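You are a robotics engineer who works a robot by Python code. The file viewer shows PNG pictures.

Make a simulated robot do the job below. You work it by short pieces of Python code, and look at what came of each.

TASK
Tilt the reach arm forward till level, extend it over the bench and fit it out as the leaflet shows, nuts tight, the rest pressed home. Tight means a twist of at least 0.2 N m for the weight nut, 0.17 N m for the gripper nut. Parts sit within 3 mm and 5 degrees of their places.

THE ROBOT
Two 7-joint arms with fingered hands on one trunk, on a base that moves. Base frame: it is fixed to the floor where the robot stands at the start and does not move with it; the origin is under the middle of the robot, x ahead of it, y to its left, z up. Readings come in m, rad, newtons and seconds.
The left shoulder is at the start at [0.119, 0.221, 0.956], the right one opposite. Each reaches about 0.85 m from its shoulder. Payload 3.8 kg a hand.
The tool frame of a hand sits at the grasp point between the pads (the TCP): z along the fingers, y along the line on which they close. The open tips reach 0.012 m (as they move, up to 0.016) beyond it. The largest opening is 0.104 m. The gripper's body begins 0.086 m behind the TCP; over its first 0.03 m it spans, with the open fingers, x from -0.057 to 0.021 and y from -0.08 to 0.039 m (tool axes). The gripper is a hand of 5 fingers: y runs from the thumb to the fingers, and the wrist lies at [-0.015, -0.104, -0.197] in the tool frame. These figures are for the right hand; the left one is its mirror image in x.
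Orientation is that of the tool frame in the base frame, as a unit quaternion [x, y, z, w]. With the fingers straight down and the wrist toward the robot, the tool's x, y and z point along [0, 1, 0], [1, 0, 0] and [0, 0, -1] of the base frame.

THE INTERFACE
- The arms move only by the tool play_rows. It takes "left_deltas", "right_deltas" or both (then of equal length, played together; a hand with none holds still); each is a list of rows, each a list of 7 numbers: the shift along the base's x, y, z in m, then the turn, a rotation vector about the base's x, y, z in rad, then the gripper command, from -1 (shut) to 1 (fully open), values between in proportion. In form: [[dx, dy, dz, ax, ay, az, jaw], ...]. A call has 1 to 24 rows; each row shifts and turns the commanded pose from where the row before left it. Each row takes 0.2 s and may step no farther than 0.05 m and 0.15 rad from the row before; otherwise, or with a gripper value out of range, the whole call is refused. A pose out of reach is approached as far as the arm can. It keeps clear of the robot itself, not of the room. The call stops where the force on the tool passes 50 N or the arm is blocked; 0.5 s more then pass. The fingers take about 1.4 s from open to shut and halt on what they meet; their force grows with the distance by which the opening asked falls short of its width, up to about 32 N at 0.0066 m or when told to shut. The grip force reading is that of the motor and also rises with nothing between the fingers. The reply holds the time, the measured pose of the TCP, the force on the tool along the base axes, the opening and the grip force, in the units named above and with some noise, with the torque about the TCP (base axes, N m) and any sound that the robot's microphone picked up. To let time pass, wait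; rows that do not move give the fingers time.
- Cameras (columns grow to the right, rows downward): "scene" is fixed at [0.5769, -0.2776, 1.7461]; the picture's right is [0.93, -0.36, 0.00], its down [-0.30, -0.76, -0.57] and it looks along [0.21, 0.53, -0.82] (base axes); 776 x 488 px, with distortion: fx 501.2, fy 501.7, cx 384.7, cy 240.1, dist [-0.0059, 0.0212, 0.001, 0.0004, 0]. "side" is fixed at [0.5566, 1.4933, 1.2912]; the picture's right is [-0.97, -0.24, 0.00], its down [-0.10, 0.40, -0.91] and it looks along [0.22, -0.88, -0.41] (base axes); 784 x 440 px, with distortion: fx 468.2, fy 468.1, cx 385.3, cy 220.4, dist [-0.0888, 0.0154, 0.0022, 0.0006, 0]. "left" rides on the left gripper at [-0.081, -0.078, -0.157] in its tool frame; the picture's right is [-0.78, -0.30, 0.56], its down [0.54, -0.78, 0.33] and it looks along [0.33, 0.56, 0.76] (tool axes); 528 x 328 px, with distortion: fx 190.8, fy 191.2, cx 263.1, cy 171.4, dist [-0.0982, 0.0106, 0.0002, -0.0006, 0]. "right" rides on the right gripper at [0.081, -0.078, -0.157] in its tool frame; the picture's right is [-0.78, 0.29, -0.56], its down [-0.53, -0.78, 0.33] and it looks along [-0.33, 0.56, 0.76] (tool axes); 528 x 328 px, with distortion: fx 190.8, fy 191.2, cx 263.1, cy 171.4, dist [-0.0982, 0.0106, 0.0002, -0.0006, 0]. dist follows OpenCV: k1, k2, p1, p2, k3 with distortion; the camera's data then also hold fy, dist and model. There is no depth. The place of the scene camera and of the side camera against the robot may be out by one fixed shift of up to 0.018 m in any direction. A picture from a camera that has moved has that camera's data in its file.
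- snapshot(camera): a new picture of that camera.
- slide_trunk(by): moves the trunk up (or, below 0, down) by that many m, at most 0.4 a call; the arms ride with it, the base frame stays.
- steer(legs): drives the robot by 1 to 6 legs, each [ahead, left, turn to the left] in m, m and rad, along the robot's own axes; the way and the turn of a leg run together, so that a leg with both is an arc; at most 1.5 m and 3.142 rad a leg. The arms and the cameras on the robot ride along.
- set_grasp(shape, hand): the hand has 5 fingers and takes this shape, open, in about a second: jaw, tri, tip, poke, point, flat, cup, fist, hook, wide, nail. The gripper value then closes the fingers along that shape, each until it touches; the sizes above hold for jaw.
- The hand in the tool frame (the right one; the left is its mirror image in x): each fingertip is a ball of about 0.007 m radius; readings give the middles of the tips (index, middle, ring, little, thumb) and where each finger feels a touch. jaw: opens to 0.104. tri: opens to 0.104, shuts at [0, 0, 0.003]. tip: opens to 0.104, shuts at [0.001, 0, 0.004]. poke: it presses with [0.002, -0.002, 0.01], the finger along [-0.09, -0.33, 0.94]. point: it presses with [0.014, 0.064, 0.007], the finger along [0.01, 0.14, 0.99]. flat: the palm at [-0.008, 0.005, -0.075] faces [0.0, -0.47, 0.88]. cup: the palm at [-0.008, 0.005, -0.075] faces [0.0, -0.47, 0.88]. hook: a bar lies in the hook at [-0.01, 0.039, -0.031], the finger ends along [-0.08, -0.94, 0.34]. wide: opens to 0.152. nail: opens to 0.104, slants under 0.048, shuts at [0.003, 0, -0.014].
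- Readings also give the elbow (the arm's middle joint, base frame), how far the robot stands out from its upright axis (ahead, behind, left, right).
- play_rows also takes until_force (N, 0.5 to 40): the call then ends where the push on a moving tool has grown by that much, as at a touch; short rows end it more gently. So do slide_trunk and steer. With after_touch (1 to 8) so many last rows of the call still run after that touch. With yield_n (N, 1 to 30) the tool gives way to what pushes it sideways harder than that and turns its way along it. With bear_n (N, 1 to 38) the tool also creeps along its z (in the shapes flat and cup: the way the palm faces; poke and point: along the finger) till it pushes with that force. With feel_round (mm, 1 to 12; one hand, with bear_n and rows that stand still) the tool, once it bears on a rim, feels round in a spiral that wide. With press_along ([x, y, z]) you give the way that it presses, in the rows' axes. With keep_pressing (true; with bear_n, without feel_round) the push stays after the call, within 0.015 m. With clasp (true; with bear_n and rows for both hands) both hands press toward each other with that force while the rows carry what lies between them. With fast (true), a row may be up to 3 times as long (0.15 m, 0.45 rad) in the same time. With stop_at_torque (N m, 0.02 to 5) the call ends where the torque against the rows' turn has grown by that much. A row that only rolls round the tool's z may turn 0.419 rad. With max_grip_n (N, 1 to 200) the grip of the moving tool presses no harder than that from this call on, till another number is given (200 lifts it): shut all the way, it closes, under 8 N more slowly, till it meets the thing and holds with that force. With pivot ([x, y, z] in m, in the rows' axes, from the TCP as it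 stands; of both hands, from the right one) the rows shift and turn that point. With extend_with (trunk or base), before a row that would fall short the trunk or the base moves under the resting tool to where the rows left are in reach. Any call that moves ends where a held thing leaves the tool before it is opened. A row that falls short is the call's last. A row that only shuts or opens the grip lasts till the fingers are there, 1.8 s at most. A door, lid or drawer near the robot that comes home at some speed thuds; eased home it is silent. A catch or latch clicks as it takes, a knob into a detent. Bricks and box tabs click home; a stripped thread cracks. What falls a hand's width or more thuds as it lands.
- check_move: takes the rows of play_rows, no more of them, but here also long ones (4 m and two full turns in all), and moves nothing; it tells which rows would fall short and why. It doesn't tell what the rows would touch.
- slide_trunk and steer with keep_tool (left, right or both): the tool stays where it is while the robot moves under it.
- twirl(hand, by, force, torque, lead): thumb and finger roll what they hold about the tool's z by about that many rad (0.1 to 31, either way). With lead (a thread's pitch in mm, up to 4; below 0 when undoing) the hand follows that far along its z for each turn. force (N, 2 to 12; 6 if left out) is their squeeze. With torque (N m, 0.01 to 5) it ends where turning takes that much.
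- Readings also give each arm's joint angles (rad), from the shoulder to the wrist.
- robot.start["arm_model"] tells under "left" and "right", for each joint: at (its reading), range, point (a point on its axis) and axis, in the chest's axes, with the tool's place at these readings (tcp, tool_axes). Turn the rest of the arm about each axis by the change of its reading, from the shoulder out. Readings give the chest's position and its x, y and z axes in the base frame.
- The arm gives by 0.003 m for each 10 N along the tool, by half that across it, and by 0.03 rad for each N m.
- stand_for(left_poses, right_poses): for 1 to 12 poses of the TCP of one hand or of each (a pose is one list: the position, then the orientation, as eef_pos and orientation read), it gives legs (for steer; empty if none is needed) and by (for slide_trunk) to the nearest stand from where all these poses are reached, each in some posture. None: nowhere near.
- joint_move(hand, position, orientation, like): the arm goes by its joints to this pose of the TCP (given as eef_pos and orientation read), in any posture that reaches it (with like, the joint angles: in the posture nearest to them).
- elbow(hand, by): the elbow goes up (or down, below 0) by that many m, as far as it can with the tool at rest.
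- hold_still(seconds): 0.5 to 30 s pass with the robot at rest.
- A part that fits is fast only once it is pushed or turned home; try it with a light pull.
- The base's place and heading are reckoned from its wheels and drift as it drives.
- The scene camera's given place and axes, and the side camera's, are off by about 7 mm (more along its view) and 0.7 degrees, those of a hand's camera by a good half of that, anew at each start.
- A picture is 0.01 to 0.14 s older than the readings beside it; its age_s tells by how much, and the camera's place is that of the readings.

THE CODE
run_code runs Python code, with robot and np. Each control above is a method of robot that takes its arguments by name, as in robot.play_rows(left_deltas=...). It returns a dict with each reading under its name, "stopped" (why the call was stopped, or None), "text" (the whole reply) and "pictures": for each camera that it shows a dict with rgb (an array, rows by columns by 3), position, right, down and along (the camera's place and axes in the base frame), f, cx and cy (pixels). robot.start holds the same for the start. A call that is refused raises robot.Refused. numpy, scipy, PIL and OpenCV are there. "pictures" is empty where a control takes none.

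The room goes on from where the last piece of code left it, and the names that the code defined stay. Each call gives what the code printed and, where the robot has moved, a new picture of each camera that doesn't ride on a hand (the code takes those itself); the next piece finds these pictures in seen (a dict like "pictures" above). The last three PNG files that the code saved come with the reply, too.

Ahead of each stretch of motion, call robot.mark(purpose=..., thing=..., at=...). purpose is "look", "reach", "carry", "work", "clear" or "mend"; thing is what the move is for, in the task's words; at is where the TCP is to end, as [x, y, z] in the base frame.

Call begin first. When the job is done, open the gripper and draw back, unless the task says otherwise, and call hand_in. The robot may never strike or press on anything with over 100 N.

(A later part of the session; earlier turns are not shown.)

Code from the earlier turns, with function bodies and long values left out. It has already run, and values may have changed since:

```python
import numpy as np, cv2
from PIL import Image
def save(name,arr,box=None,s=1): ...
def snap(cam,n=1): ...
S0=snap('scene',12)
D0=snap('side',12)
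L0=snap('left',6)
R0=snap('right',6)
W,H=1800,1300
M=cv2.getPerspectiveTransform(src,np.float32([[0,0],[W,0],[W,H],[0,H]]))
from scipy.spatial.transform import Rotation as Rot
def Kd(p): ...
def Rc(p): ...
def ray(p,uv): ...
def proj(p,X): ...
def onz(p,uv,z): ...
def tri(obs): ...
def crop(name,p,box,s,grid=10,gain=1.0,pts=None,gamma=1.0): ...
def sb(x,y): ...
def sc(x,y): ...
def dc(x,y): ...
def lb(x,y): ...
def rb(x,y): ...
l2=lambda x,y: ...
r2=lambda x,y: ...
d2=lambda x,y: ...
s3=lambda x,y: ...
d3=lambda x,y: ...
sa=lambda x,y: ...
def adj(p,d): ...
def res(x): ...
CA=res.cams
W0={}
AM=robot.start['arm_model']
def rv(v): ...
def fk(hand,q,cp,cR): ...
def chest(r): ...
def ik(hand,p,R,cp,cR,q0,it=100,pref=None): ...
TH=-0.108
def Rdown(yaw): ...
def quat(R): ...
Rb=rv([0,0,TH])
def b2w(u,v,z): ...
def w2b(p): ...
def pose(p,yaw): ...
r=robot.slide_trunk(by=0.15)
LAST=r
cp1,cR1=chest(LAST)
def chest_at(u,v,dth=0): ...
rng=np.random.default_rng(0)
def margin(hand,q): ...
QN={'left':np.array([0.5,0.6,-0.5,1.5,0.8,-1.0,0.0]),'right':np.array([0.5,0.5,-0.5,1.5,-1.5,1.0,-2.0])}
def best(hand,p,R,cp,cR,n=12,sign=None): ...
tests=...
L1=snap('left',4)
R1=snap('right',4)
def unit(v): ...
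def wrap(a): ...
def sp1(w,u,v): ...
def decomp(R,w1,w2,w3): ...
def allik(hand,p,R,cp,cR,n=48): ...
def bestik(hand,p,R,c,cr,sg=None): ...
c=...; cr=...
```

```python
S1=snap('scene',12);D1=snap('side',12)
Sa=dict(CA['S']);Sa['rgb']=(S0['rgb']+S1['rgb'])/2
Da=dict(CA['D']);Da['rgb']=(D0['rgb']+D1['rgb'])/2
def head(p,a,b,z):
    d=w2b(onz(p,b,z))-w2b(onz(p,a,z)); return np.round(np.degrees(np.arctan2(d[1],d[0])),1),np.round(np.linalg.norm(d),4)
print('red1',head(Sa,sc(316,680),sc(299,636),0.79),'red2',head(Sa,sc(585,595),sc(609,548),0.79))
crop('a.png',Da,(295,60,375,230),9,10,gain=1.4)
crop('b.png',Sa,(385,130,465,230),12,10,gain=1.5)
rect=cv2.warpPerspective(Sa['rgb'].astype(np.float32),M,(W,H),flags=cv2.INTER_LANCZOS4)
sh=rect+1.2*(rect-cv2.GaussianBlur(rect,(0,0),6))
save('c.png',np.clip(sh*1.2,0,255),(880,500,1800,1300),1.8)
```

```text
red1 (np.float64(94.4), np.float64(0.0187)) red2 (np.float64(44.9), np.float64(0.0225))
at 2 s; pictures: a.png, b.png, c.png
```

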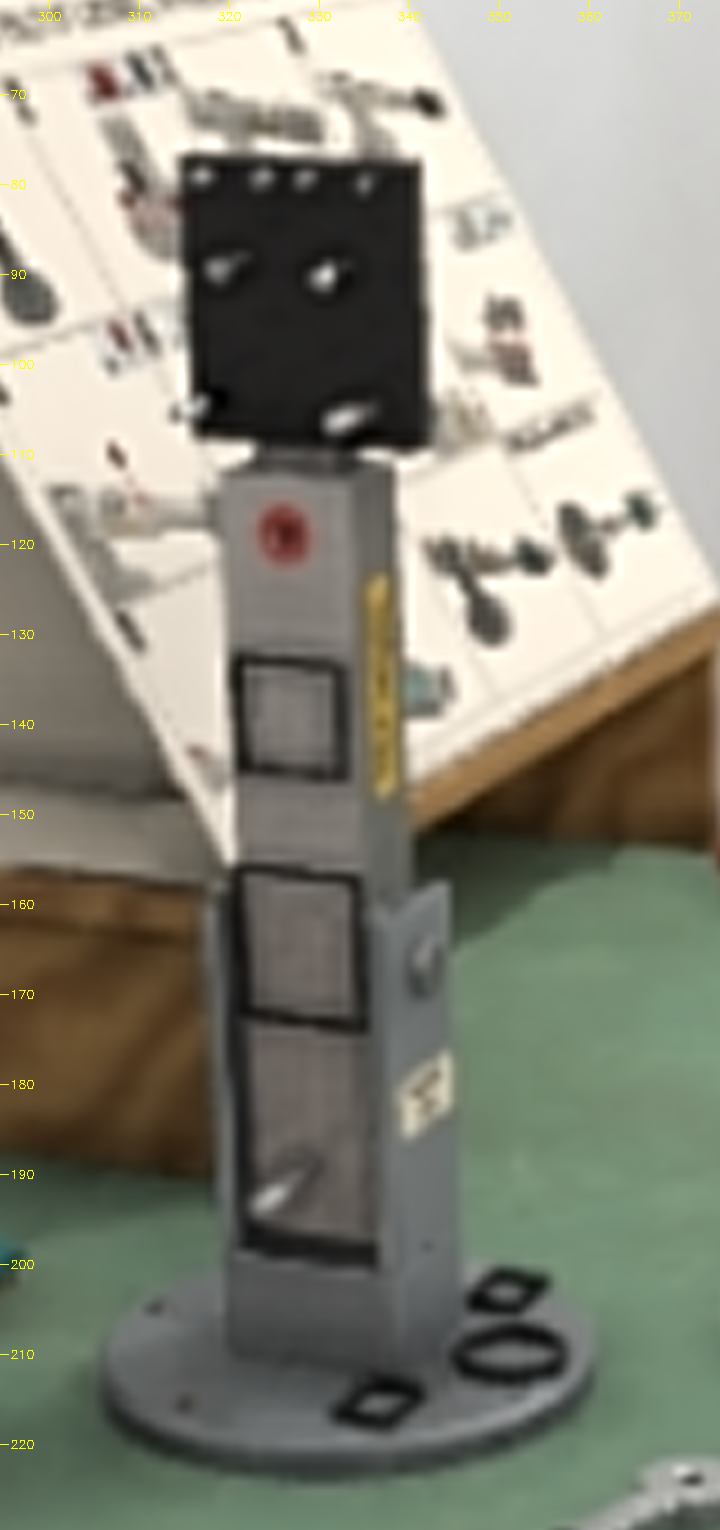

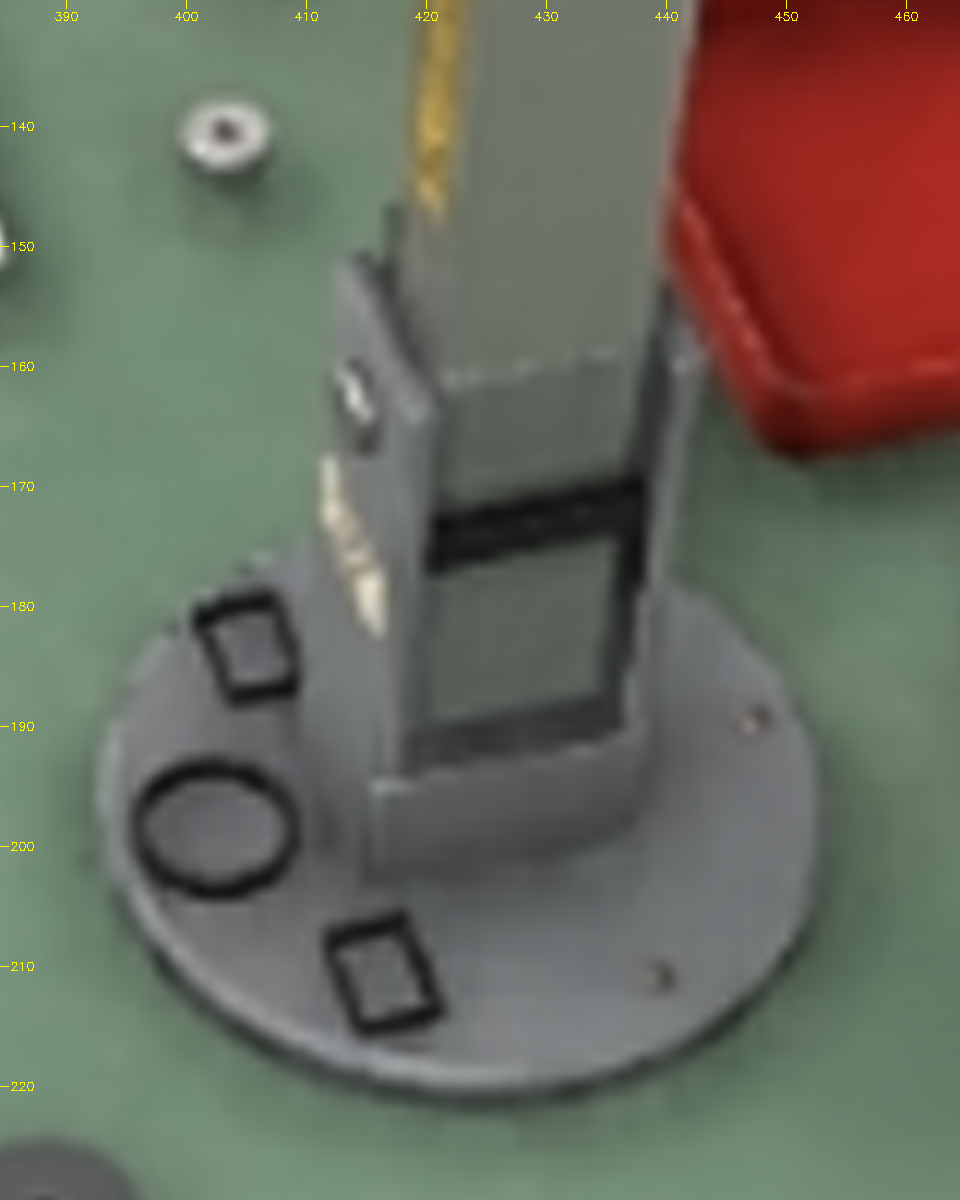

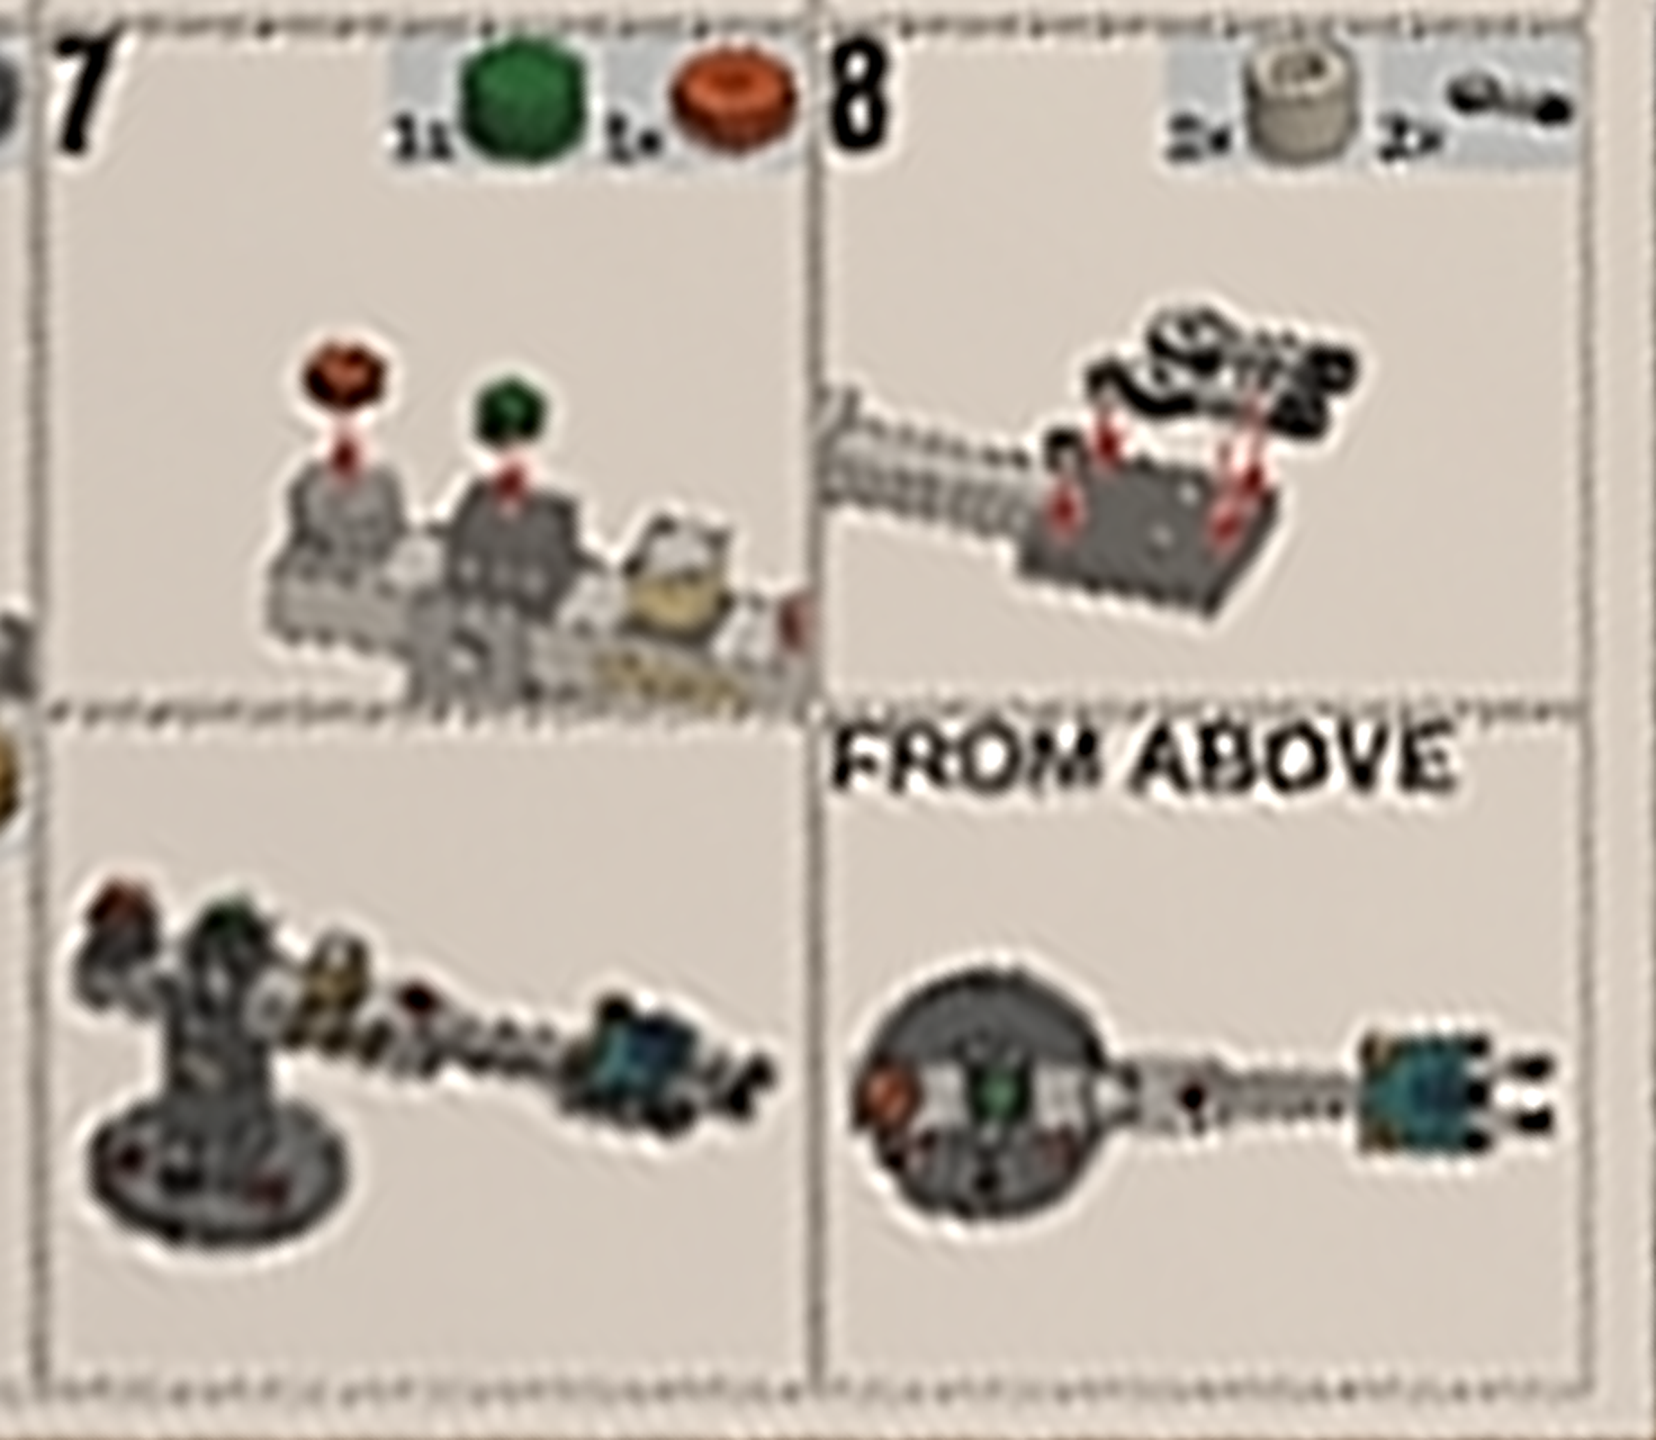

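```python
def onb(p,uv,ax,val):
    o=w2b(p['position']); d=Rb.T@ray(p,uv); return o+d*(val-o[ax])/d[ax]
da=lambda x,y:(295+x/9-0.5,60+y/9-0.5); sb2=lambda x,y:(385+x/12-0.5,130+y/12-0.5)
print('bolts',[w2b(tri([(Sa,a),(Da,b)])[0]) for a,b in [(sb2(660,976),da(155,1307)),(sb2(759,717),da(185,1404))]])
print('pivot',w2b(tri([(Sa,sb2(355,405)),(Da,da(428,965)),(CA['L'],l2(283,436))])[0]))
print('cheek top L',w2b(tri([(Sa,sb2(338,258)),(Da,da(392,910))])[0]),'R',w2b(tri([(Sa,sb2(415,412)),(Da,da(447,882))])[0]))
print('tower foot',onb(Sa,sb2(362,882),2,0.789),onb(Sa,sb2(640,828),2,0.789),onb(Da,da(226,1350),2,0.789),onb(Da,da(392,1366),2,0.789))
print('post',onb(Da,da(310,1165),0,0.001),onb(Da,da(258,1207),0,0.001))
print('pinhole',onb(Da,da(285,535),0,0.001))
for n,uv in dict(g1=(238,660),g2=(345,665),g3=(343,778),g4=(240,772),s1=(236,870),s2=(356,878),s3=(362,1027),s4=(243,1015),boomtop1=(220,467),boomtop2=(360,472)).items(): print(n,onb(Da,da(*uv),1,0.019))
for n,uv in dict(p1=(182,157),p2=(410,162),p3=(420,450),p4=(193,437),piv1=(240,260),piv2=(345,265),st1=(215,395),st2=(370,408)).items(): print(n,onb(Da,da(*uv),1,0.003))
for uv in [(198,612),(275,594),(305,690),(238,700),(328,935),(403,918),(440,1015),(362,1032),(135,828),(297,828)]: print(onb(Sa,sb2(*uv),2,0.7935))
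SU,SV=-0.57,0.0
Rr=rv([0,0,-TH])
def pre(p): return Rr@(np.array(p)-b2w(SU,SV,0))+np.array([-0.003,-0.003,0])
for h,pp,y in [('right',b2w(-0.15,-0.38,1.02),0.5),('left',b2w(-0.17,0.2,1.0),-0.3)]:
    o=bestik(h,pre(pp),Rdown(y),cp1,cR1,-1); print(h,pre(pp),o)
```

```text
bolts [array([ 0.0611, -0.0273,  0.7691]), array([0.0669, 0.0102, 0.7698])]
pivot [-0.0257  0.0001  0.9117]
cheek top L [-0.0247  0.0174  0.9317] R [-0.0228 -0.0212  0.9288]
tower foot [-0.0221 -0.018   0.789 ] [ 0.0369 -0.0195  0.789 ] [0.0373 0.0173 0.789 ] [-0.0145  0.0114  0.789 ]
post [0.001  0.0265 0.8558] [0.001  0.0591 0.855 ]
pinhole [0.001  0.0213 1.0365]
g1 [0.0187 0.019  0.9999]
g2 [-0.0141  0.019   1.0011]
g3 [-0.0118  0.019   0.9691]
g4 [0.0201 0.019  0.968 ]
s1 [0.0232 0.019  0.9392]
s2 [-0.0144  0.019   0.9406]
s3 [-0.014   0.019   0.8967]
s4 [0.0237 0.019  0.8961]
boomtop1 [0.0209 0.019  1.0533]
boomtop2 [-0.0213  0.019   1.0545]
p1 [0.0358 0.003  1.1331]
p2 [-0.0319  0.003   1.1342]
p3 [-0.0316  0.003   1.058 ]
p4 [0.0374 0.003  1.0574]
piv1 [0.0199 0.003  1.1064]
piv2 [-0.0116  0.003   1.1065]
st1 [0.0298 0.003  1.0694]
st2 [-0.0172  0.003   1.0685]
[-0.0343  0.0558  0.7935]
[-0.0174  0.0564  0.7935]
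[-0.0193  0.0298  0.7935]
[-0.0334  0.0308  0.7935]
[-0.0342 -0.0325  0.7935]
[-0.0184 -0.0323  0.7935]
[-0.0189 -0.0575  0.7935]
[-0.0351 -0.0575  0.7935]
[-0.0635  0.0039  0.7935]
[-0.0319 -0.0047  0.7935]
right [ 0.417 -0.383  1.02 ] (np.float64(0.440804830034339), array([ 0.6984,  2.0806, -0.5584,  2.0725,  2.2267, -0.8009, -0.4225]), array([ 0.0081, -0.4832,  1.2589]))
left [0.397 0.197 1.   ] (np.float64(0.02277354566679657), array([ 0.5833,  0.738 , -0.0663,  2.4905,  0.9468, -1.9039,  0.492 ]), array([0.1708, 0.4165, 0.9504]))
at 2 s; pictures: none, as the robot has not moved
```

```python
LOG=[]
def upd(r):
    global LAST
    LAST=r; LOG.append(r['text']); return r
tgt=pre(b2w(-0.15,-0.38,1.02)); Rt=Rdown(0.1)
sol=[x for x in allik('right',tgt,Rt,cp1,cR1) if x[1][5]<0]
for x in sol: print(round(x[0],2),x[1],x[2])
```

```text
0.01 [ 2.7374 -0.3959  2.1851  2.2139 -1.5956 -1.0611 -1.7816] [ 0.2153 -0.1304  1.3632]
0.08 [ 2.8408 -0.3213  2.2685  2.2139 -1.6696 -0.9505 -1.7735] [ 0.1951 -0.15    1.3827]
0.03 [ 2.9351 -0.2394  2.3416  2.2139 -1.7517 -0.8408 -1.7537] [ 0.1743 -0.172   1.3986]
0.09 [ 0.442   2.4752 -0.4876  2.2139  2.3195 -0.4326 -0.0283] [ 0.0156 -0.4121  1.355 ]
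0.2 [ 0.5184  2.3673 -0.4911  2.2139  2.12   -0.5211  0.1176] [ 0.0067 -0.4348  1.3309]
0.3 [ 0.6049  2.26   -0.508   2.2139  1.9712 -0.6198  0.2114] [ 0.0005 -0.4552  1.3041]
0.3 [ 0.7081  2.1542 -0.5442  2.2139  1.8547 -0.7242  0.2711] [-0.0031 -0.4728  1.2749]
0.3 [ 0.8396  2.0516 -0.6107  2.2139  1.7587 -0.832   0.308 ] [-0.0039 -0.4874  1.2439]
0.3 [ 1.0206  1.9554 -0.7283  2.2139  1.6758 -0.9416  0.3289] [-0.002  -0.4988  1.2116]
0.3 [ 1.2897  1.8724 -0.9351  2.2139  1.6013 -1.0522  0.3378] [ 0.0027 -0.5066  1.1786]
0.3 [ 1.6967  1.8167 -1.2805  2.2139  1.5318 -1.163   0.3373] [ 0.01   -0.5108  1.1454]
0.22 [-0.9304  1.333   1.4079  2.2139  1.465  -1.2735  0.3287] [ 0.0199 -0.5114  1.1126]
0.3 [ 2.2112  1.8086 -1.7337  2.2139  1.465  -1.2735  0.3287] [ 0.0199 -0.5114  1.1126]
0.3 [-0.481   1.2893  1.02    2.2139  1.3991 -1.3833  0.313 ] [ 0.0321 -0.5082  1.0807]
0.3 [ 2.6606  1.8524 -2.1216  2.2139  1.3991 -1.3833  0.313 ] [ 0.0321 -0.5082  1.0807]
0.3 [-0.1761  1.2123  0.7772  2.2139  1.3325 -1.4918  0.2902] [ 0.0465 -0.5014  1.0504]
0.0 [ 2.9655  1.9293 -2.3644  2.2139  1.3325 -1.4918  0.2902] [ 0.0465 -0.5014  1.0504]
0.3 [ 0.0256  1.1191  0.6384  2.2139  1.2635 -1.5985  0.2603] [ 0.0627 -0.4911  1.022 ]
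0.3 [ 0.1688  1.0179  0.5598  2.2139  1.1908 -1.7029  0.2229] [ 0.0806 -0.4775  0.9962]
0.2 [ 0.2788  0.9128  0.5162  2.2139  1.1128 -1.8041  0.1771] [ 0.0998 -0.4607  0.9733]
0.11 [ 0.3693  0.8058  0.4944  2.2139  1.0277 -1.9014  0.1217] [ 0.12   -0.4411  0.9537]
0.01 [ 0.4482  0.698   0.4875  2.2139  0.9336 -1.9935  0.0554] [ 0.1408 -0.419   0.9378]
at 2 s; pictures: none, as the robot has not moved
```

```python
robot.mark(purpose="reach",thing="first red switch",at=tgt.tolist())
try:
    r=upd(robot.joint_move(hand='right',position=tgt.tolist(),orientation=quat(Rt),like=[0.84,2.05,-0.61,2.21,1.76,-0.83,0.31])); print(r['text'])
    r=upd(robot.set_grasp(shape='tip',hand='right')); print(r['text'])
except robot.Refused as e: print(e)
R2=snap('right',4)
save('a.png',R2['rgb'],None,3)
```

```text
time_s: 7.5
left_eef_pos: [0.4358, 0.4105, 1.2885]
left_orientation: [0.708, 0.706, 0.001, 0.001]
left_wrist_force: [1.0, -0.6, -0.5]
left_ft_torque: [0.0, -0.02, -0.02]
left_gripper_width: 0.1038
left_finger_force: 0.1
left_shape: jaw
left_fingertips: [[-0.006, 0.0576, 0.0033], [0.0112, 0.0588, 0.0039], [0.0285, 0.0599, 0.0006], [0.0436, 0.0569, -0.0194], [-0.0003, -0.0588, 0.0019]]
left_joint angles: [2.053, 1.155, -0.824, 1.52, 1.407, -2.012, 0.279]
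left_elbow: [0.1773, 0.477, 1.1986]
right_eef_pos: [0.4177, -0.3827, 1.0189]
right_orientation: [0.671, 0.742, 0.0, 0.003]
right_wrist_force: [-0.5, 0.6, 0.2]
right_ft_torque: [0.01, 0.01, 0.0]
right_gripper_width: 0.1039
right_finger_force: 0.0
right_shape: jaw
right_fingertips: [[0.0063, 0.058, 0.0034], [-0.0118, 0.0586, 0.0039], [-0.0277, 0.0607, 0.0], [-0.0424, 0.0558, -0.0196], [0.0001, -0.059, 0.0022]]
right_joint angles: [0.857, 2.047, -0.625, 2.22, 1.747, -0.834, 0.314]
right_elbow: [-0.0069, -0.488, 1.2438]
trunk travel left (down, up): [-0.215, 0.242]
robot x, y, heading: [-0.0031, -0.003, 0.002]
stands out: [0.513, 0.389, 0.547, 0.561]
chest position: [0.0143, -0.0004, 1.1413]
chest axes: [[0.9882, 0.0, -0.1534], [0.0, 1.0, 0.0], [0.1534, 0.0, 0.9882]]
time_s: 8.4
left_eef_pos: [0.436, 0.4104, 1.2884]
left_orientation: [0.708, 0.706, 0.001, 0.001]
left_wrist_force: [-0.7, 0.2, -0.6]
left_ft_torque: [-0.02, -0.01, -0.01]
left_gripper_width: 0.1038
left_finger_force: 0.1
left_shape: jaw
left_fingertips: [[-0.006, 0.0576, 0.0033], [0.0112, 0.0588, 0.0039], [0.0285, 0.0599, 0.0006], [0.0436, 0.0569, -0.0194], [-0.0003, -0.0588, 0.0019]]
left_joint angles: [2.053, 1.155, -0.824, 1.52, 1.407, -2.012, 0.279]
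left_elbow: [0.1773, 0.477, 1.1986]
right_eef_pos: [0.4173, -0.3832, 1.0201]
right_orientation: [0.671, 0.742, 0.001, 0.0]
right_wrist_force: [0.5, -0.8, -0.1]
right_ft_torque: [0.01, 0.03, 0.0]
right_gripper_width: 0.0976
right_finger_force: 0.1
right_shape: tip
right_fingertips: [[-0.0001, 0.0578, 0.0023], [-0.0091, -0.0034, -0.0452], [-0.0246, -0.0069, -0.0528], [-0.0362, -0.0089, -0.0561], [0.0001, -0.059, 0.0022]]
right_joint angles: [0.857, 2.044, -0.62, 2.217, 1.751, -0.841, 0.312]
right_elbow: [-0.0038, -0.4882, 1.2399]
trunk travel left (down, up): [-0.215, 0.242]
robot x, y, heading: [-0.0031, -0.003, 0.002]
stands out: [0.513, 0.389, 0.547, 0.562]
chest position: [0.0145, -0.0004, 1.1413]
chest axes: [[0.9881, 0.0, -0.1535], [0.0, 1.0, 0.0], [0.1535, 0.0, 0.9881]]
at 8 s; pictures: scene, side, a.png
```

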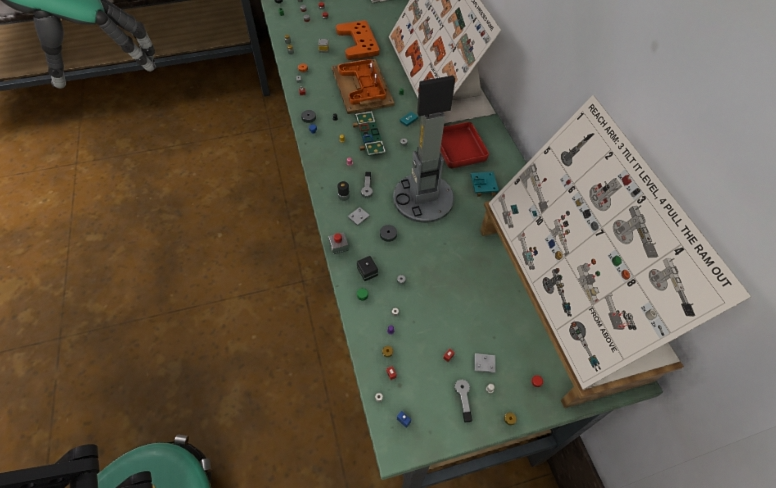

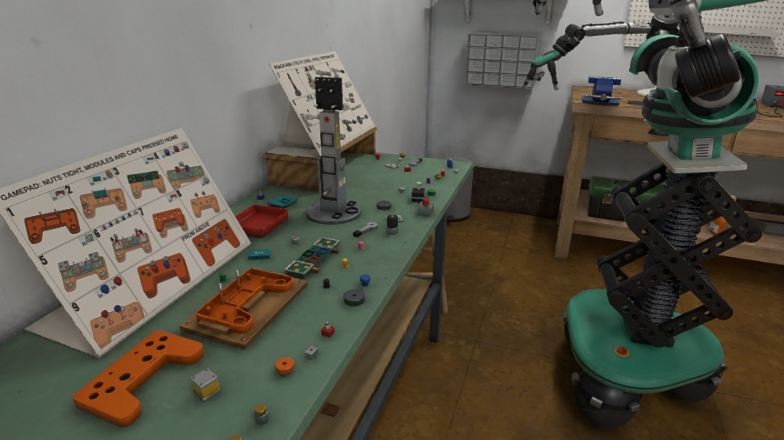

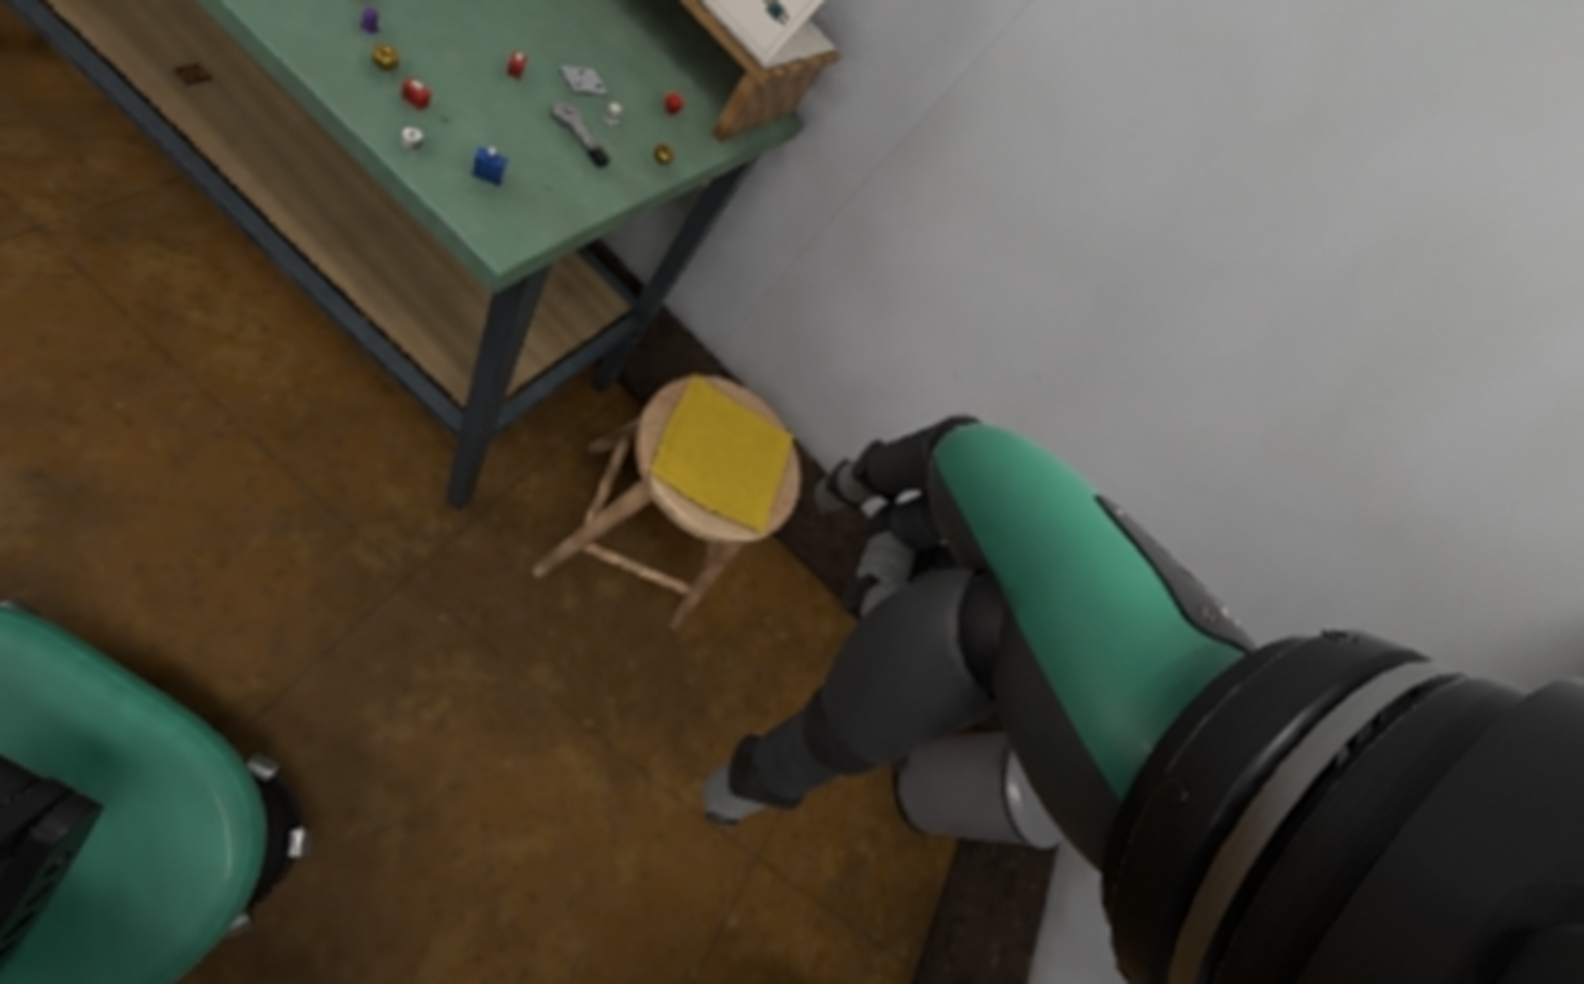

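```python
x,y,th=LAST['robot x, y, heading']; goal=b2w(SU,SV,0); dth=TH-th
d=rv([0,0,-(th+dth/2)])@(goal-np.array([x,y,0]))
robot.mark(purpose="reach",thing="first red switch",at=b2w(-0.15,-0.38,1.02).tolist())
r=upd(robot.steer(legs=[[float(d[0]),float(d[1]),float(dth)]])); print(r['text'])
R3=snap('right',6); L3=snap('left',6); S3=snap('scene',4); D3=snap('side',4)
save('a.png',R3['rgb'],None,3); save('b.png',L3['rgb'],None,3)
```

```text
time_s: 12.6
left_eef_pos: [0.8828, 0.8375, 1.2881]
left_orientation: [0.741, 0.671, 0.0, 0.0]
left_wrist_force: [0.3, 0.5, 0.4]
left_ft_torque: [0.01, 0.02, -0.01]
left_gripper_width: 0.1038
left_finger_force: 0.2
left_shape: jaw
left_fingertips: [[-0.006, 0.0576, 0.0033], [0.0112, 0.0588, 0.0039], [0.0285, 0.0599, 0.0006], [0.0436, 0.0569, -0.0194], [-0.0003, -0.0588, 0.0019]]
left_joint angles: [2.051, 1.155, -0.824, 1.52, 1.407, -2.012, 0.279]
left_elbow: [0.6367, 0.9346, 1.1989]
right_eef_pos: [0.786, 0.05, 1.0193]
right_orientation: [0.706, 0.708, 0.0, 0.0]
right_wrist_force: [0.2, -0.6, 0.4]
right_ft_torque: [0.04, 0.0, -0.01]
right_gripper_width: 0.0976
right_finger_force: 0.3
right_shape: tip
right_fingertips: [[-0.0001, 0.0578, 0.0023], [-0.0093, -0.0029, -0.0468], [-0.0259, -0.0073, -0.0555], [-0.0359, -0.0086, -0.0608], [-0.0003, -0.0597, 0.0029]]
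right_joint angles: [0.855, 2.044, -0.62, 2.217, 1.751, -0.841, 0.312]
right_elbow: [0.3563, -0.0148, 1.2413]
trunk travel left (down, up): [-0.215, 0.242]
robot x, y, heading: [0.4053, 0.4732, -0.099]
stands out: [0.512, 0.386, 0.547, 0.562]
chest position: [0.4228, 0.4693, 1.1427]
chest axes: [[0.9834, -0.0976, -0.1532], [0.0988, 0.9951, 0.0003], [0.1524, -0.0154, 0.9882]]
at 13 s; pictures: scene, side, a.png, b.png
```

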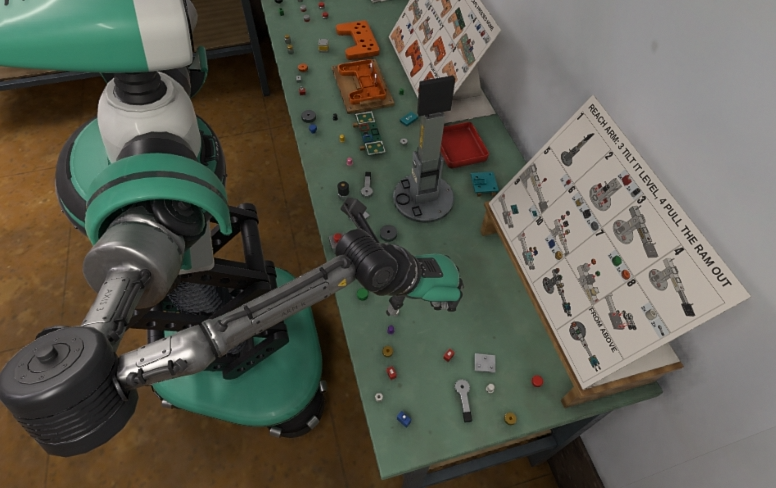

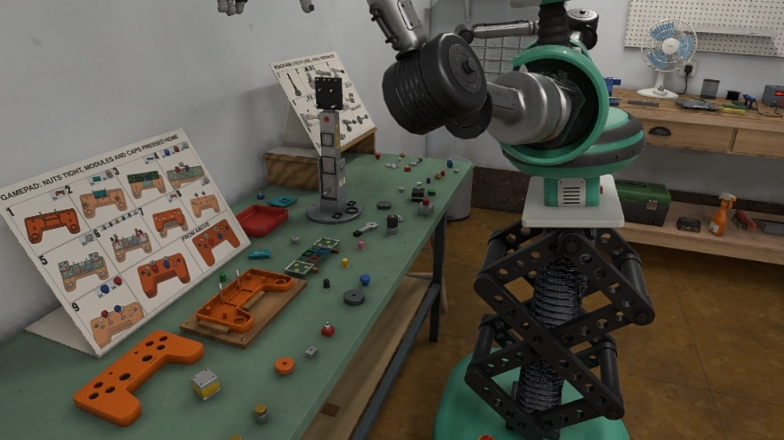

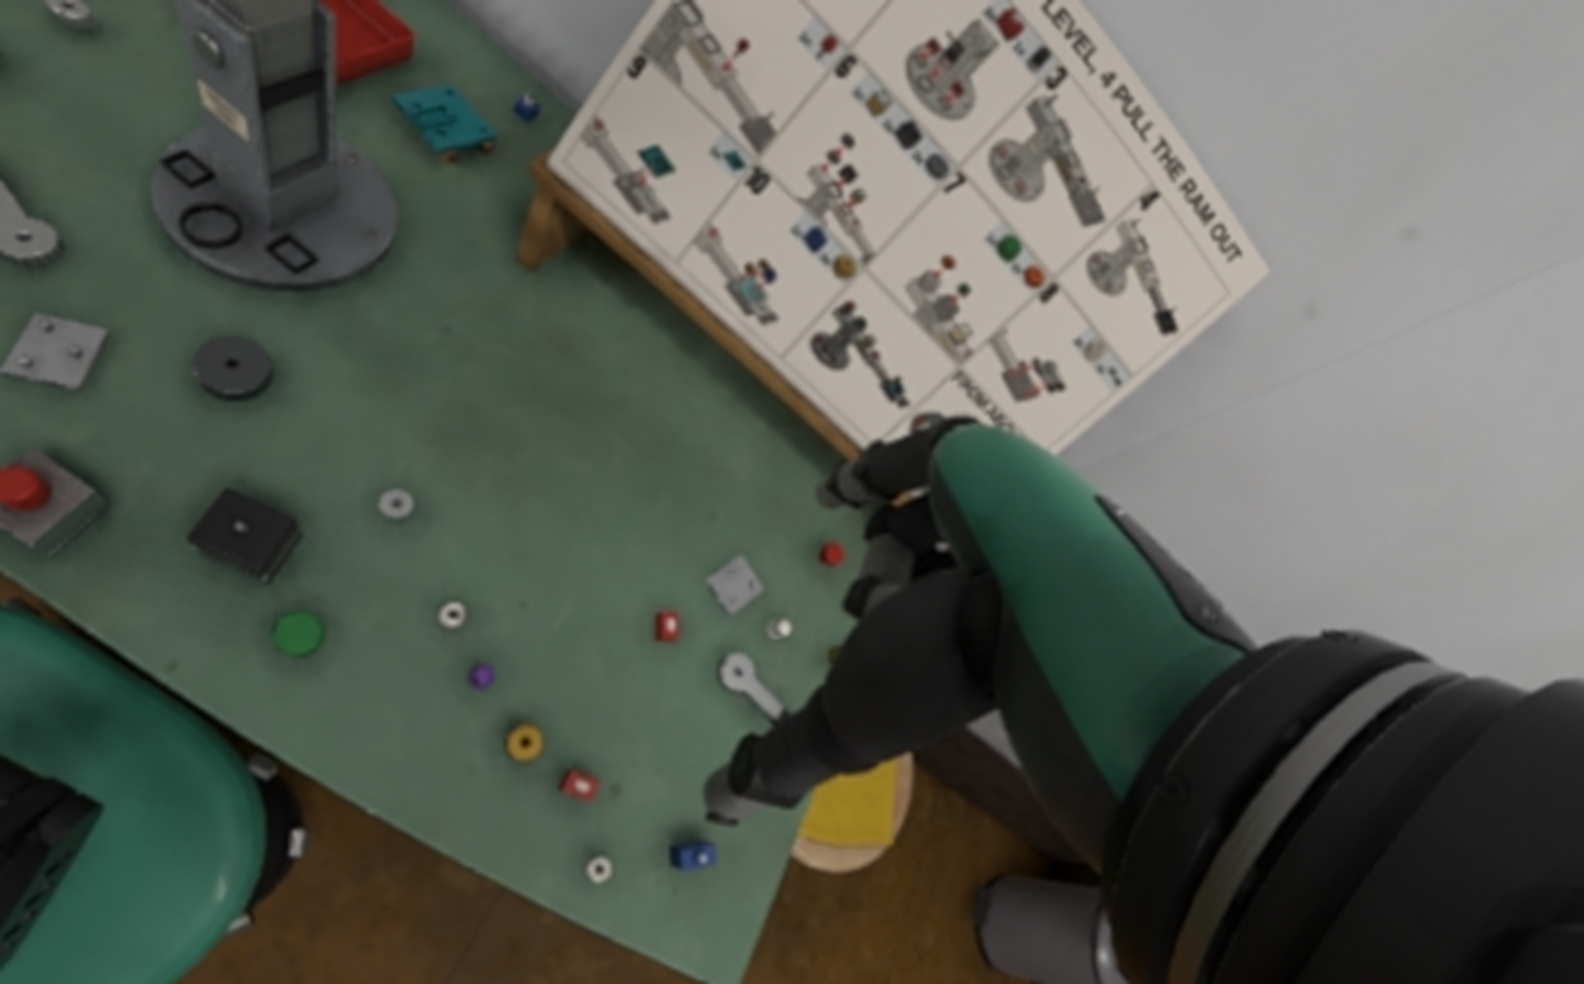

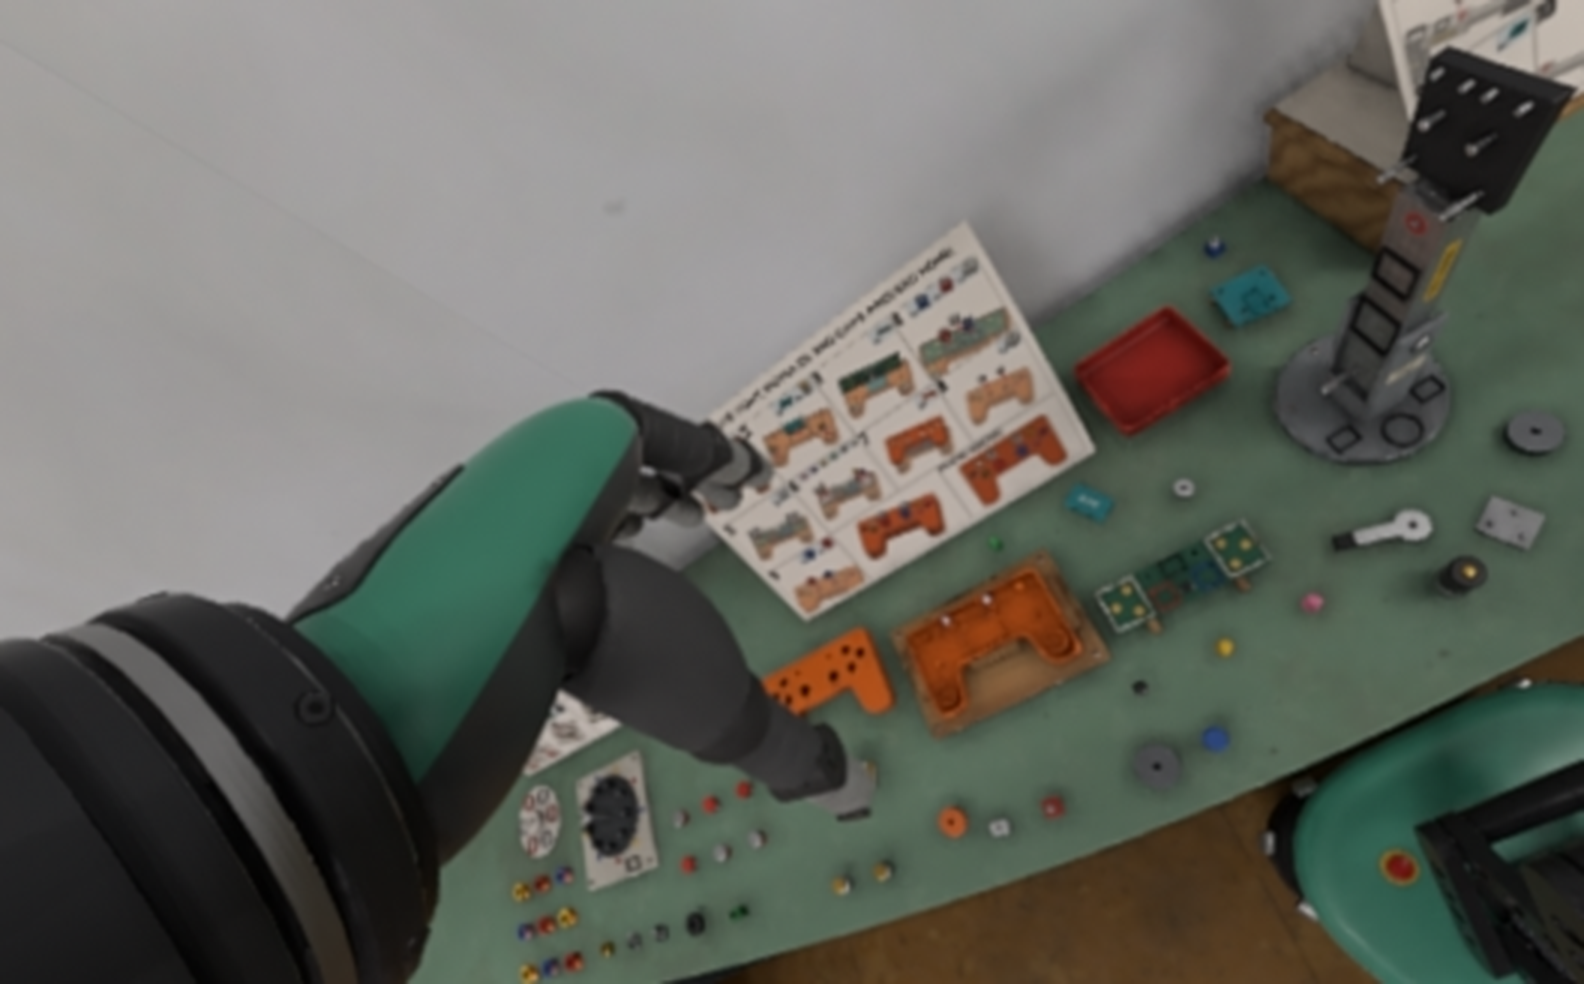

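```python
src_=r'''
import numpy as np, cv2
from scipy.optimize import least_squares
def snap(cam,n=4):
    acc=0;ps=[];Rs=[]
    for i in range(n):
        p=robot.snapshot(camera=cam)['pictures'][cam]
        acc=acc+p['rgb'].astype(np.float32); ps.append(np.array(p['position'])); Rs.append(Rc(p))
    p=dict(p); p['rgb']=acc/n; p['position']=np.mean(ps,0)
    R=Rot.from_matrix(np.array(Rs)).mean().as_matrix(); p['right'],p['down'],p['along']=R.T
    p['cam']=cam; p['sd']=(np.std(ps,0),np.std([Rot.from_matrix(r@R.T).as_rotvec() for r in Rs],0))
    return p
# primitives: ('cyl',id,cx,cy,r,z0,z1,rin) ('box',id,cx,cy,sx,sy,z0,z1,single) ('disc',id,cx,cy,r,z)
def cast(o,d,prims):
    n=len(d); T=np.full(n,np.inf); ID=np.full(n,-1); NX=np.zeros((n,3)); keys={}
    def kid(k): return keys.setdefault(k,len(keys))
    def put(m,t,k,nx=None):
        m=m&(t<T)&(t>0); T[m]=t[m]; ID[m]=kid(k)
        if nx is not None: NX[m]=nx[m]
    with np.errstate(all='ignore'):
        for p in prims:
            if p[0]=='cyl':
                _,i,cx,cy,r,z0,z1=p[:7]; rin=p[7] if len(p)>7 else 0; one=len(p)>8
                ox,oy=o[0]-cx,o[1]-cy; zz=z1 if o[2]>z1 else z0
                t=(zz-o[2])/d[:,2]; rr=(ox+t*d[:,0])**2+(oy+t*d[:,1])**2
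                put((rr<r*r)&(rr>=rin*rin),t,(i,'t'))
                a=d[:,0]**2+d[:,1]**2; b=ox*d[:,0]+oy*d[:,1]
                for R_,sg,k in ((r,-1,'s'),(rin,1,'i')):
                    if R_<=0: continue
                    D=b*b-a*(ox*ox+oy*oy-R_*R_); t=(-b+sg*np.sqrt(D))/a; z=o[2]+t*d[:,2]
                    nx=np.c_[(ox+t*d[:,0])/R_,(oy+t*d[:,1])/R_,(z-z0)/(z1-z0)]
                    put((D>0)&(z>z0)&(z<z1),t,(i,'t' if one else k),nx if (k=='s' and not one) else None)
            elif p[0]=='disc':
                _,i,cx,cy,r,z=p; t=(z-o[2])/d[:,2]; rr=(o[0]-cx+t*d[:,0])**2+(o[1]-cy+t*d[:,1])**2
                put(rr<r*r,t-1e-6,(i,'t'))
            elif p[0]=='box':
                _,i,cx,cy,sx,sy,z0,z1=p[:8]; one=len(p)>8
                lo=np.array([cx-sx/2,cy-sy/2,z0]); hi=np.array([cx+sx/2,cy+sy/2,z1])
                t1=(lo-o)/d; t2=(hi-o)/d; tn=np.minimum(t1,t2); tf=np.maximum(t1,t2).min(1); ax=tn.argmax(1); t=tn.max(1)
                if one: put(t<tf,t,(i,'t'))
                else:
                    for a in range(3): put((t<tf)&(ax==a),t,(i,'xyt'[a]))
    return T,ID,NX,keys
def frame(i,cx,cy,sx,sy,w,z0,z1):  # sx,sy inner size
    return [('box',i,cx+s*(sx+w)/2,cy,w,sy+2*w,z0,z1,1) for s in (-1,1)]+[('box',i,cx,cy+s*(sy+w)/2,sx,w,z0,z1,1) for s in (-1,1)]
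def corners(prims):
    P=[]
    for p in prims:
        if p[0]=='cyl': P+=[[p[2]+p[4]*np.cos(a),p[3]+p[4]*np.sin(a),z] for a in np.arange(12)*np.pi/6 for z in p[5:7]]
        elif p[0]=='disc': P+=[[p[2]+p[4]*np.cos(a),p[3]+p[4]*np.sin(a),p[5]] for a in np.arange(12)*np.pi/6]
        elif p[0]=='box': P+=[[p[2]+a*p[4]/2,p[3]+b*p[5]/2,z] for a in(-1,1) for b in(-1,1) for z in p[6:8]]
    return np.array(P)
BLUR={'left':0.85,'right':0.85,'scene':0.6,'side':0.6}
class Patch:
    def __init__(s,p,prims,R,t,mg=3.5,ss=4,excl=None,shadow=True,blur=None,keep=None):
        uv=proj(p,corners(prims)@R.T+t); H,W=p['rgb'].shape[:2]
        s.x0,s.y0=np.maximum(np.floor(uv.min(0)-mg-3),0).astype(int); s.x1,s.y1=np.minimum(np.ceil(uv.max(0)+mg+4),[W,H]).astype(int)
        s.w,s.h=s.x1-s.x0,s.y1-s.y0; s.ss=ss; s.p=p; s.shadow=shadow
        gx,gy=np.meshgrid(s.x0-0.5+(np.arange(s.w*ss)+0.5)/ss,s.y0-0.5+(np.arange(s.h*ss)+0.5)/ss)
        j=np.random.default_rng(0).uniform(-.5,.5,(gx.size,2))/ss
        K,dd=Kd(p); x=cv2.undistortPointsIter((np.c_[gx.ravel(),gy.ravel()]+j).reshape(-1,1,2),K,dd,None,None,(1,12,0)).reshape(-1,2)
        s.dc=np.c_[x,np.ones(len(x))]; s.img=np.asarray(p['rgb'],np.float32)[s.y0:s.y1,s.x0:s.x1]
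        hull=cv2.convexHull(np.round((uv-[s.x0,s.y0])*16).astype(np.int32)); m=np.zeros((s.h,s.w),np.uint8); cv2.fillConvexPoly(m,hull,1,8,4)
        s.mask=cv2.distanceTransform(1-m,cv2.DIST_L2,5)<=mg
        if excl is not None: s.mask&=~excl[s.y0:s.y1,s.x0:s.x1]
        s.blur=blur or BLUR.get(p.get('cam'),0.8)
        yy,xx=np.mgrid[:s.h,:s.w]; s.px=(xx/s.w-.5).astype(np.float32); s.py=(yy/s.h-.5).astype(np.float32)
    def dn(s,a):
        a=cv2.resize(a.reshape(s.h*s.ss,s.w*s.ss).astype(np.float32),(s.w,s.h),interpolation=cv2.INTER_AREA)
        return cv2.GaussianBlur(a,(0,0),s.blur)
    def res(s,prims,R,t,cam=None):
        cam=cam or s.p
        o=R.T@(cam['position']-t); d=s.dc@(R.T@Rc(cam)).T
        T,ID,NX,keys=cast(o,d,prims); B=[]
        bg=ID<0; b0=s.dn(bg); B+=[b0,b0*s.px,b0*s.py]
        if s.shadow:
            p=prims[0]; tt=(p[5 if p[0]=='cyl' else 6]-o[2])/d[:,2]; gx=o[0]+tt*d[:,0]-p[2]; gy=o[1]+tt*d[:,1]-p[3]
            ds=np.hypot(gx,gy)-p[4] if p[0]=='cyl' else np.hypot(np.maximum(abs(gx)-p[4]/2,0),np.maximum(abs(gy)-p[5]/2,0))
            e=bg*np.exp(-np.maximum(ds,0)/0.005); rr=np.hypot(gx,gy)+1e-9
            B+=[s.dn(e),s.dn(e*gx/rr),s.dn(e*gy/rr)]
        for k,i in keys.items():
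            m=ID==i
            if not m.any(): continue
            B.append(s.dn(m))
            if k[1]=='s': B+=[s.dn(m*NX[:,0]),s.dn(m*NX[:,1])]
        Bf=np.stack(B,-1); A=Bf[s.mask].astype(float); y=s.img[s.mask].astype(float)
        mu=y.mean(0); c=np.linalg.solve(A.T@A+0.003*np.eye(A.shape[1]),A.T@(y-mu))
        s.syn=Bf@c+mu
        r=A@c+mu-y; l=r.mean(1,keepdims=True)
        return (l*0.8+(r-l)*1.3).ravel()
    def show(s,k=None):
        k=k or max(2,int(260/max(s.w,s.h)))
        a=np.hstack([s.img,np.where(s.mask[...,None],s.syn,0),np.where(s.mask[...,None],128+2*(s.img-s.syn),0)])
        return cv2.resize(np.clip(a*1.2,0,255).astype(np.uint8),None,fx=k,fy=k,interpolation=cv2.INTER_CUBIC)
def gn(f,x0,steps,it=10,prior=None,fs=10.):
    x=np.array(x0,float); st=np.array(steps,float); lam=1e-3
    def cost(r,x): return (2*fs*fs*(np.sqrt(1+(r/fs)**2)-1)).sum()+(0 if prior is None else (((x-x0)/prior*25)**2).sum())
    r=f(x); c=cost(r,x); Hs=None
    for k in range(it):
        J=np.stack([(f(x+np.eye(len(x))[i]*st[i])-f(x-np.eye(len(x))[i]*st[i]))/2 for i in range(len(x))],1)
        w=1/np.sqrt(1+(r/fs)**2); Hs=J.T@(J*w[:,None]); g=J.T@(w*r)
        if prior is not None: pw=(st/prior*25)**2; Hs=Hs+np.diag(pw); g=g+pw*(x-x0)/st
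        ok=False
        for tr in range(4):
            dx=-np.linalg.solve(Hs+lam*np.diag(np.diag(Hs))+1e-6*np.eye(len(x)),g); dx*=min(1,5/max(abs(dx).max(),1e-9))
            rn=f(x+dx*st); cn=cost(rn,x+dx*st)
            if cn<c: x=x+dx*st; r=rn; c=cn; ok=True; lam*=0.5; break
            lam=lam*10+0.01
        if not ok or abs(dx).max()<0.05: break
    r=f(x)
    return x,np.sqrt(np.mean(r**2)),st*np.sqrt(np.diag(np.linalg.inv(Hs+1e-6*np.eye(len(x)))))*np.sqrt(np.mean(r**2))*3
def sheet(name,ims,W=1600):
    rows=[];cur=[];w=0
    for im in ims:
        if cur and w+im.shape[1]>W: rows.append(cur);cur=[];w=0
        cur.append(im); w+=im.shape[1]+4
    rows.append(cur); Wm=max(sum(i.shape[1]+4 for i in r) for r in rows)
    out=np.zeros((sum(max(i.shape[0] for i in r)+4 for r in rows),Wm,3),np.uint8); y=0
    for r in rows:
        x=0
        for i in r: out[y:y+i.shape[0],x:x+i.shape[1]]=i; x+=i.shape[1]+4
        y+=max(i.shape[0] for i in r)+4
    Image.fromarray(out).save(name)
'''
exec(src_)
R3=snap('right',10); L3=snap('left',10); print(R3['sd'],L3['sd'])
for p,c in [(S0,'scene'),(D0,'side'),(Sa,'scene'),(Da,'side'),(L0,'left'),(L1,'left'),(R0,'right'),(R1,'right'),(R2,'right')]: p['cam']=c
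S0['rgb']=Sa['rgb']; D0['rgb']=Da['rgb']
ims=[]
for n in ['red1','red2','servo','spacer1','spacer2','brass1','green','stepper','pin','weight1','finger2','teal','sock1','sock2']:
    u=proj(R3,W0[n]); k=22
    ims.append(crop(None,R3,(u[0]-k,u[1]-k,u[0]+k,u[1]+k),9,10,gain=1.4,pts=[u]))
sheet('a.png',ims)
crop('b.png',S3,(330,190,480,330),8,10,gain=1.4)
```

```text
(array([0., 0., 0.]), array([0., 0., 0.])) (array([0., 0., 0.]), array([0., 0., 0.]))
at 15 s; pictures: a.png, b.png
```

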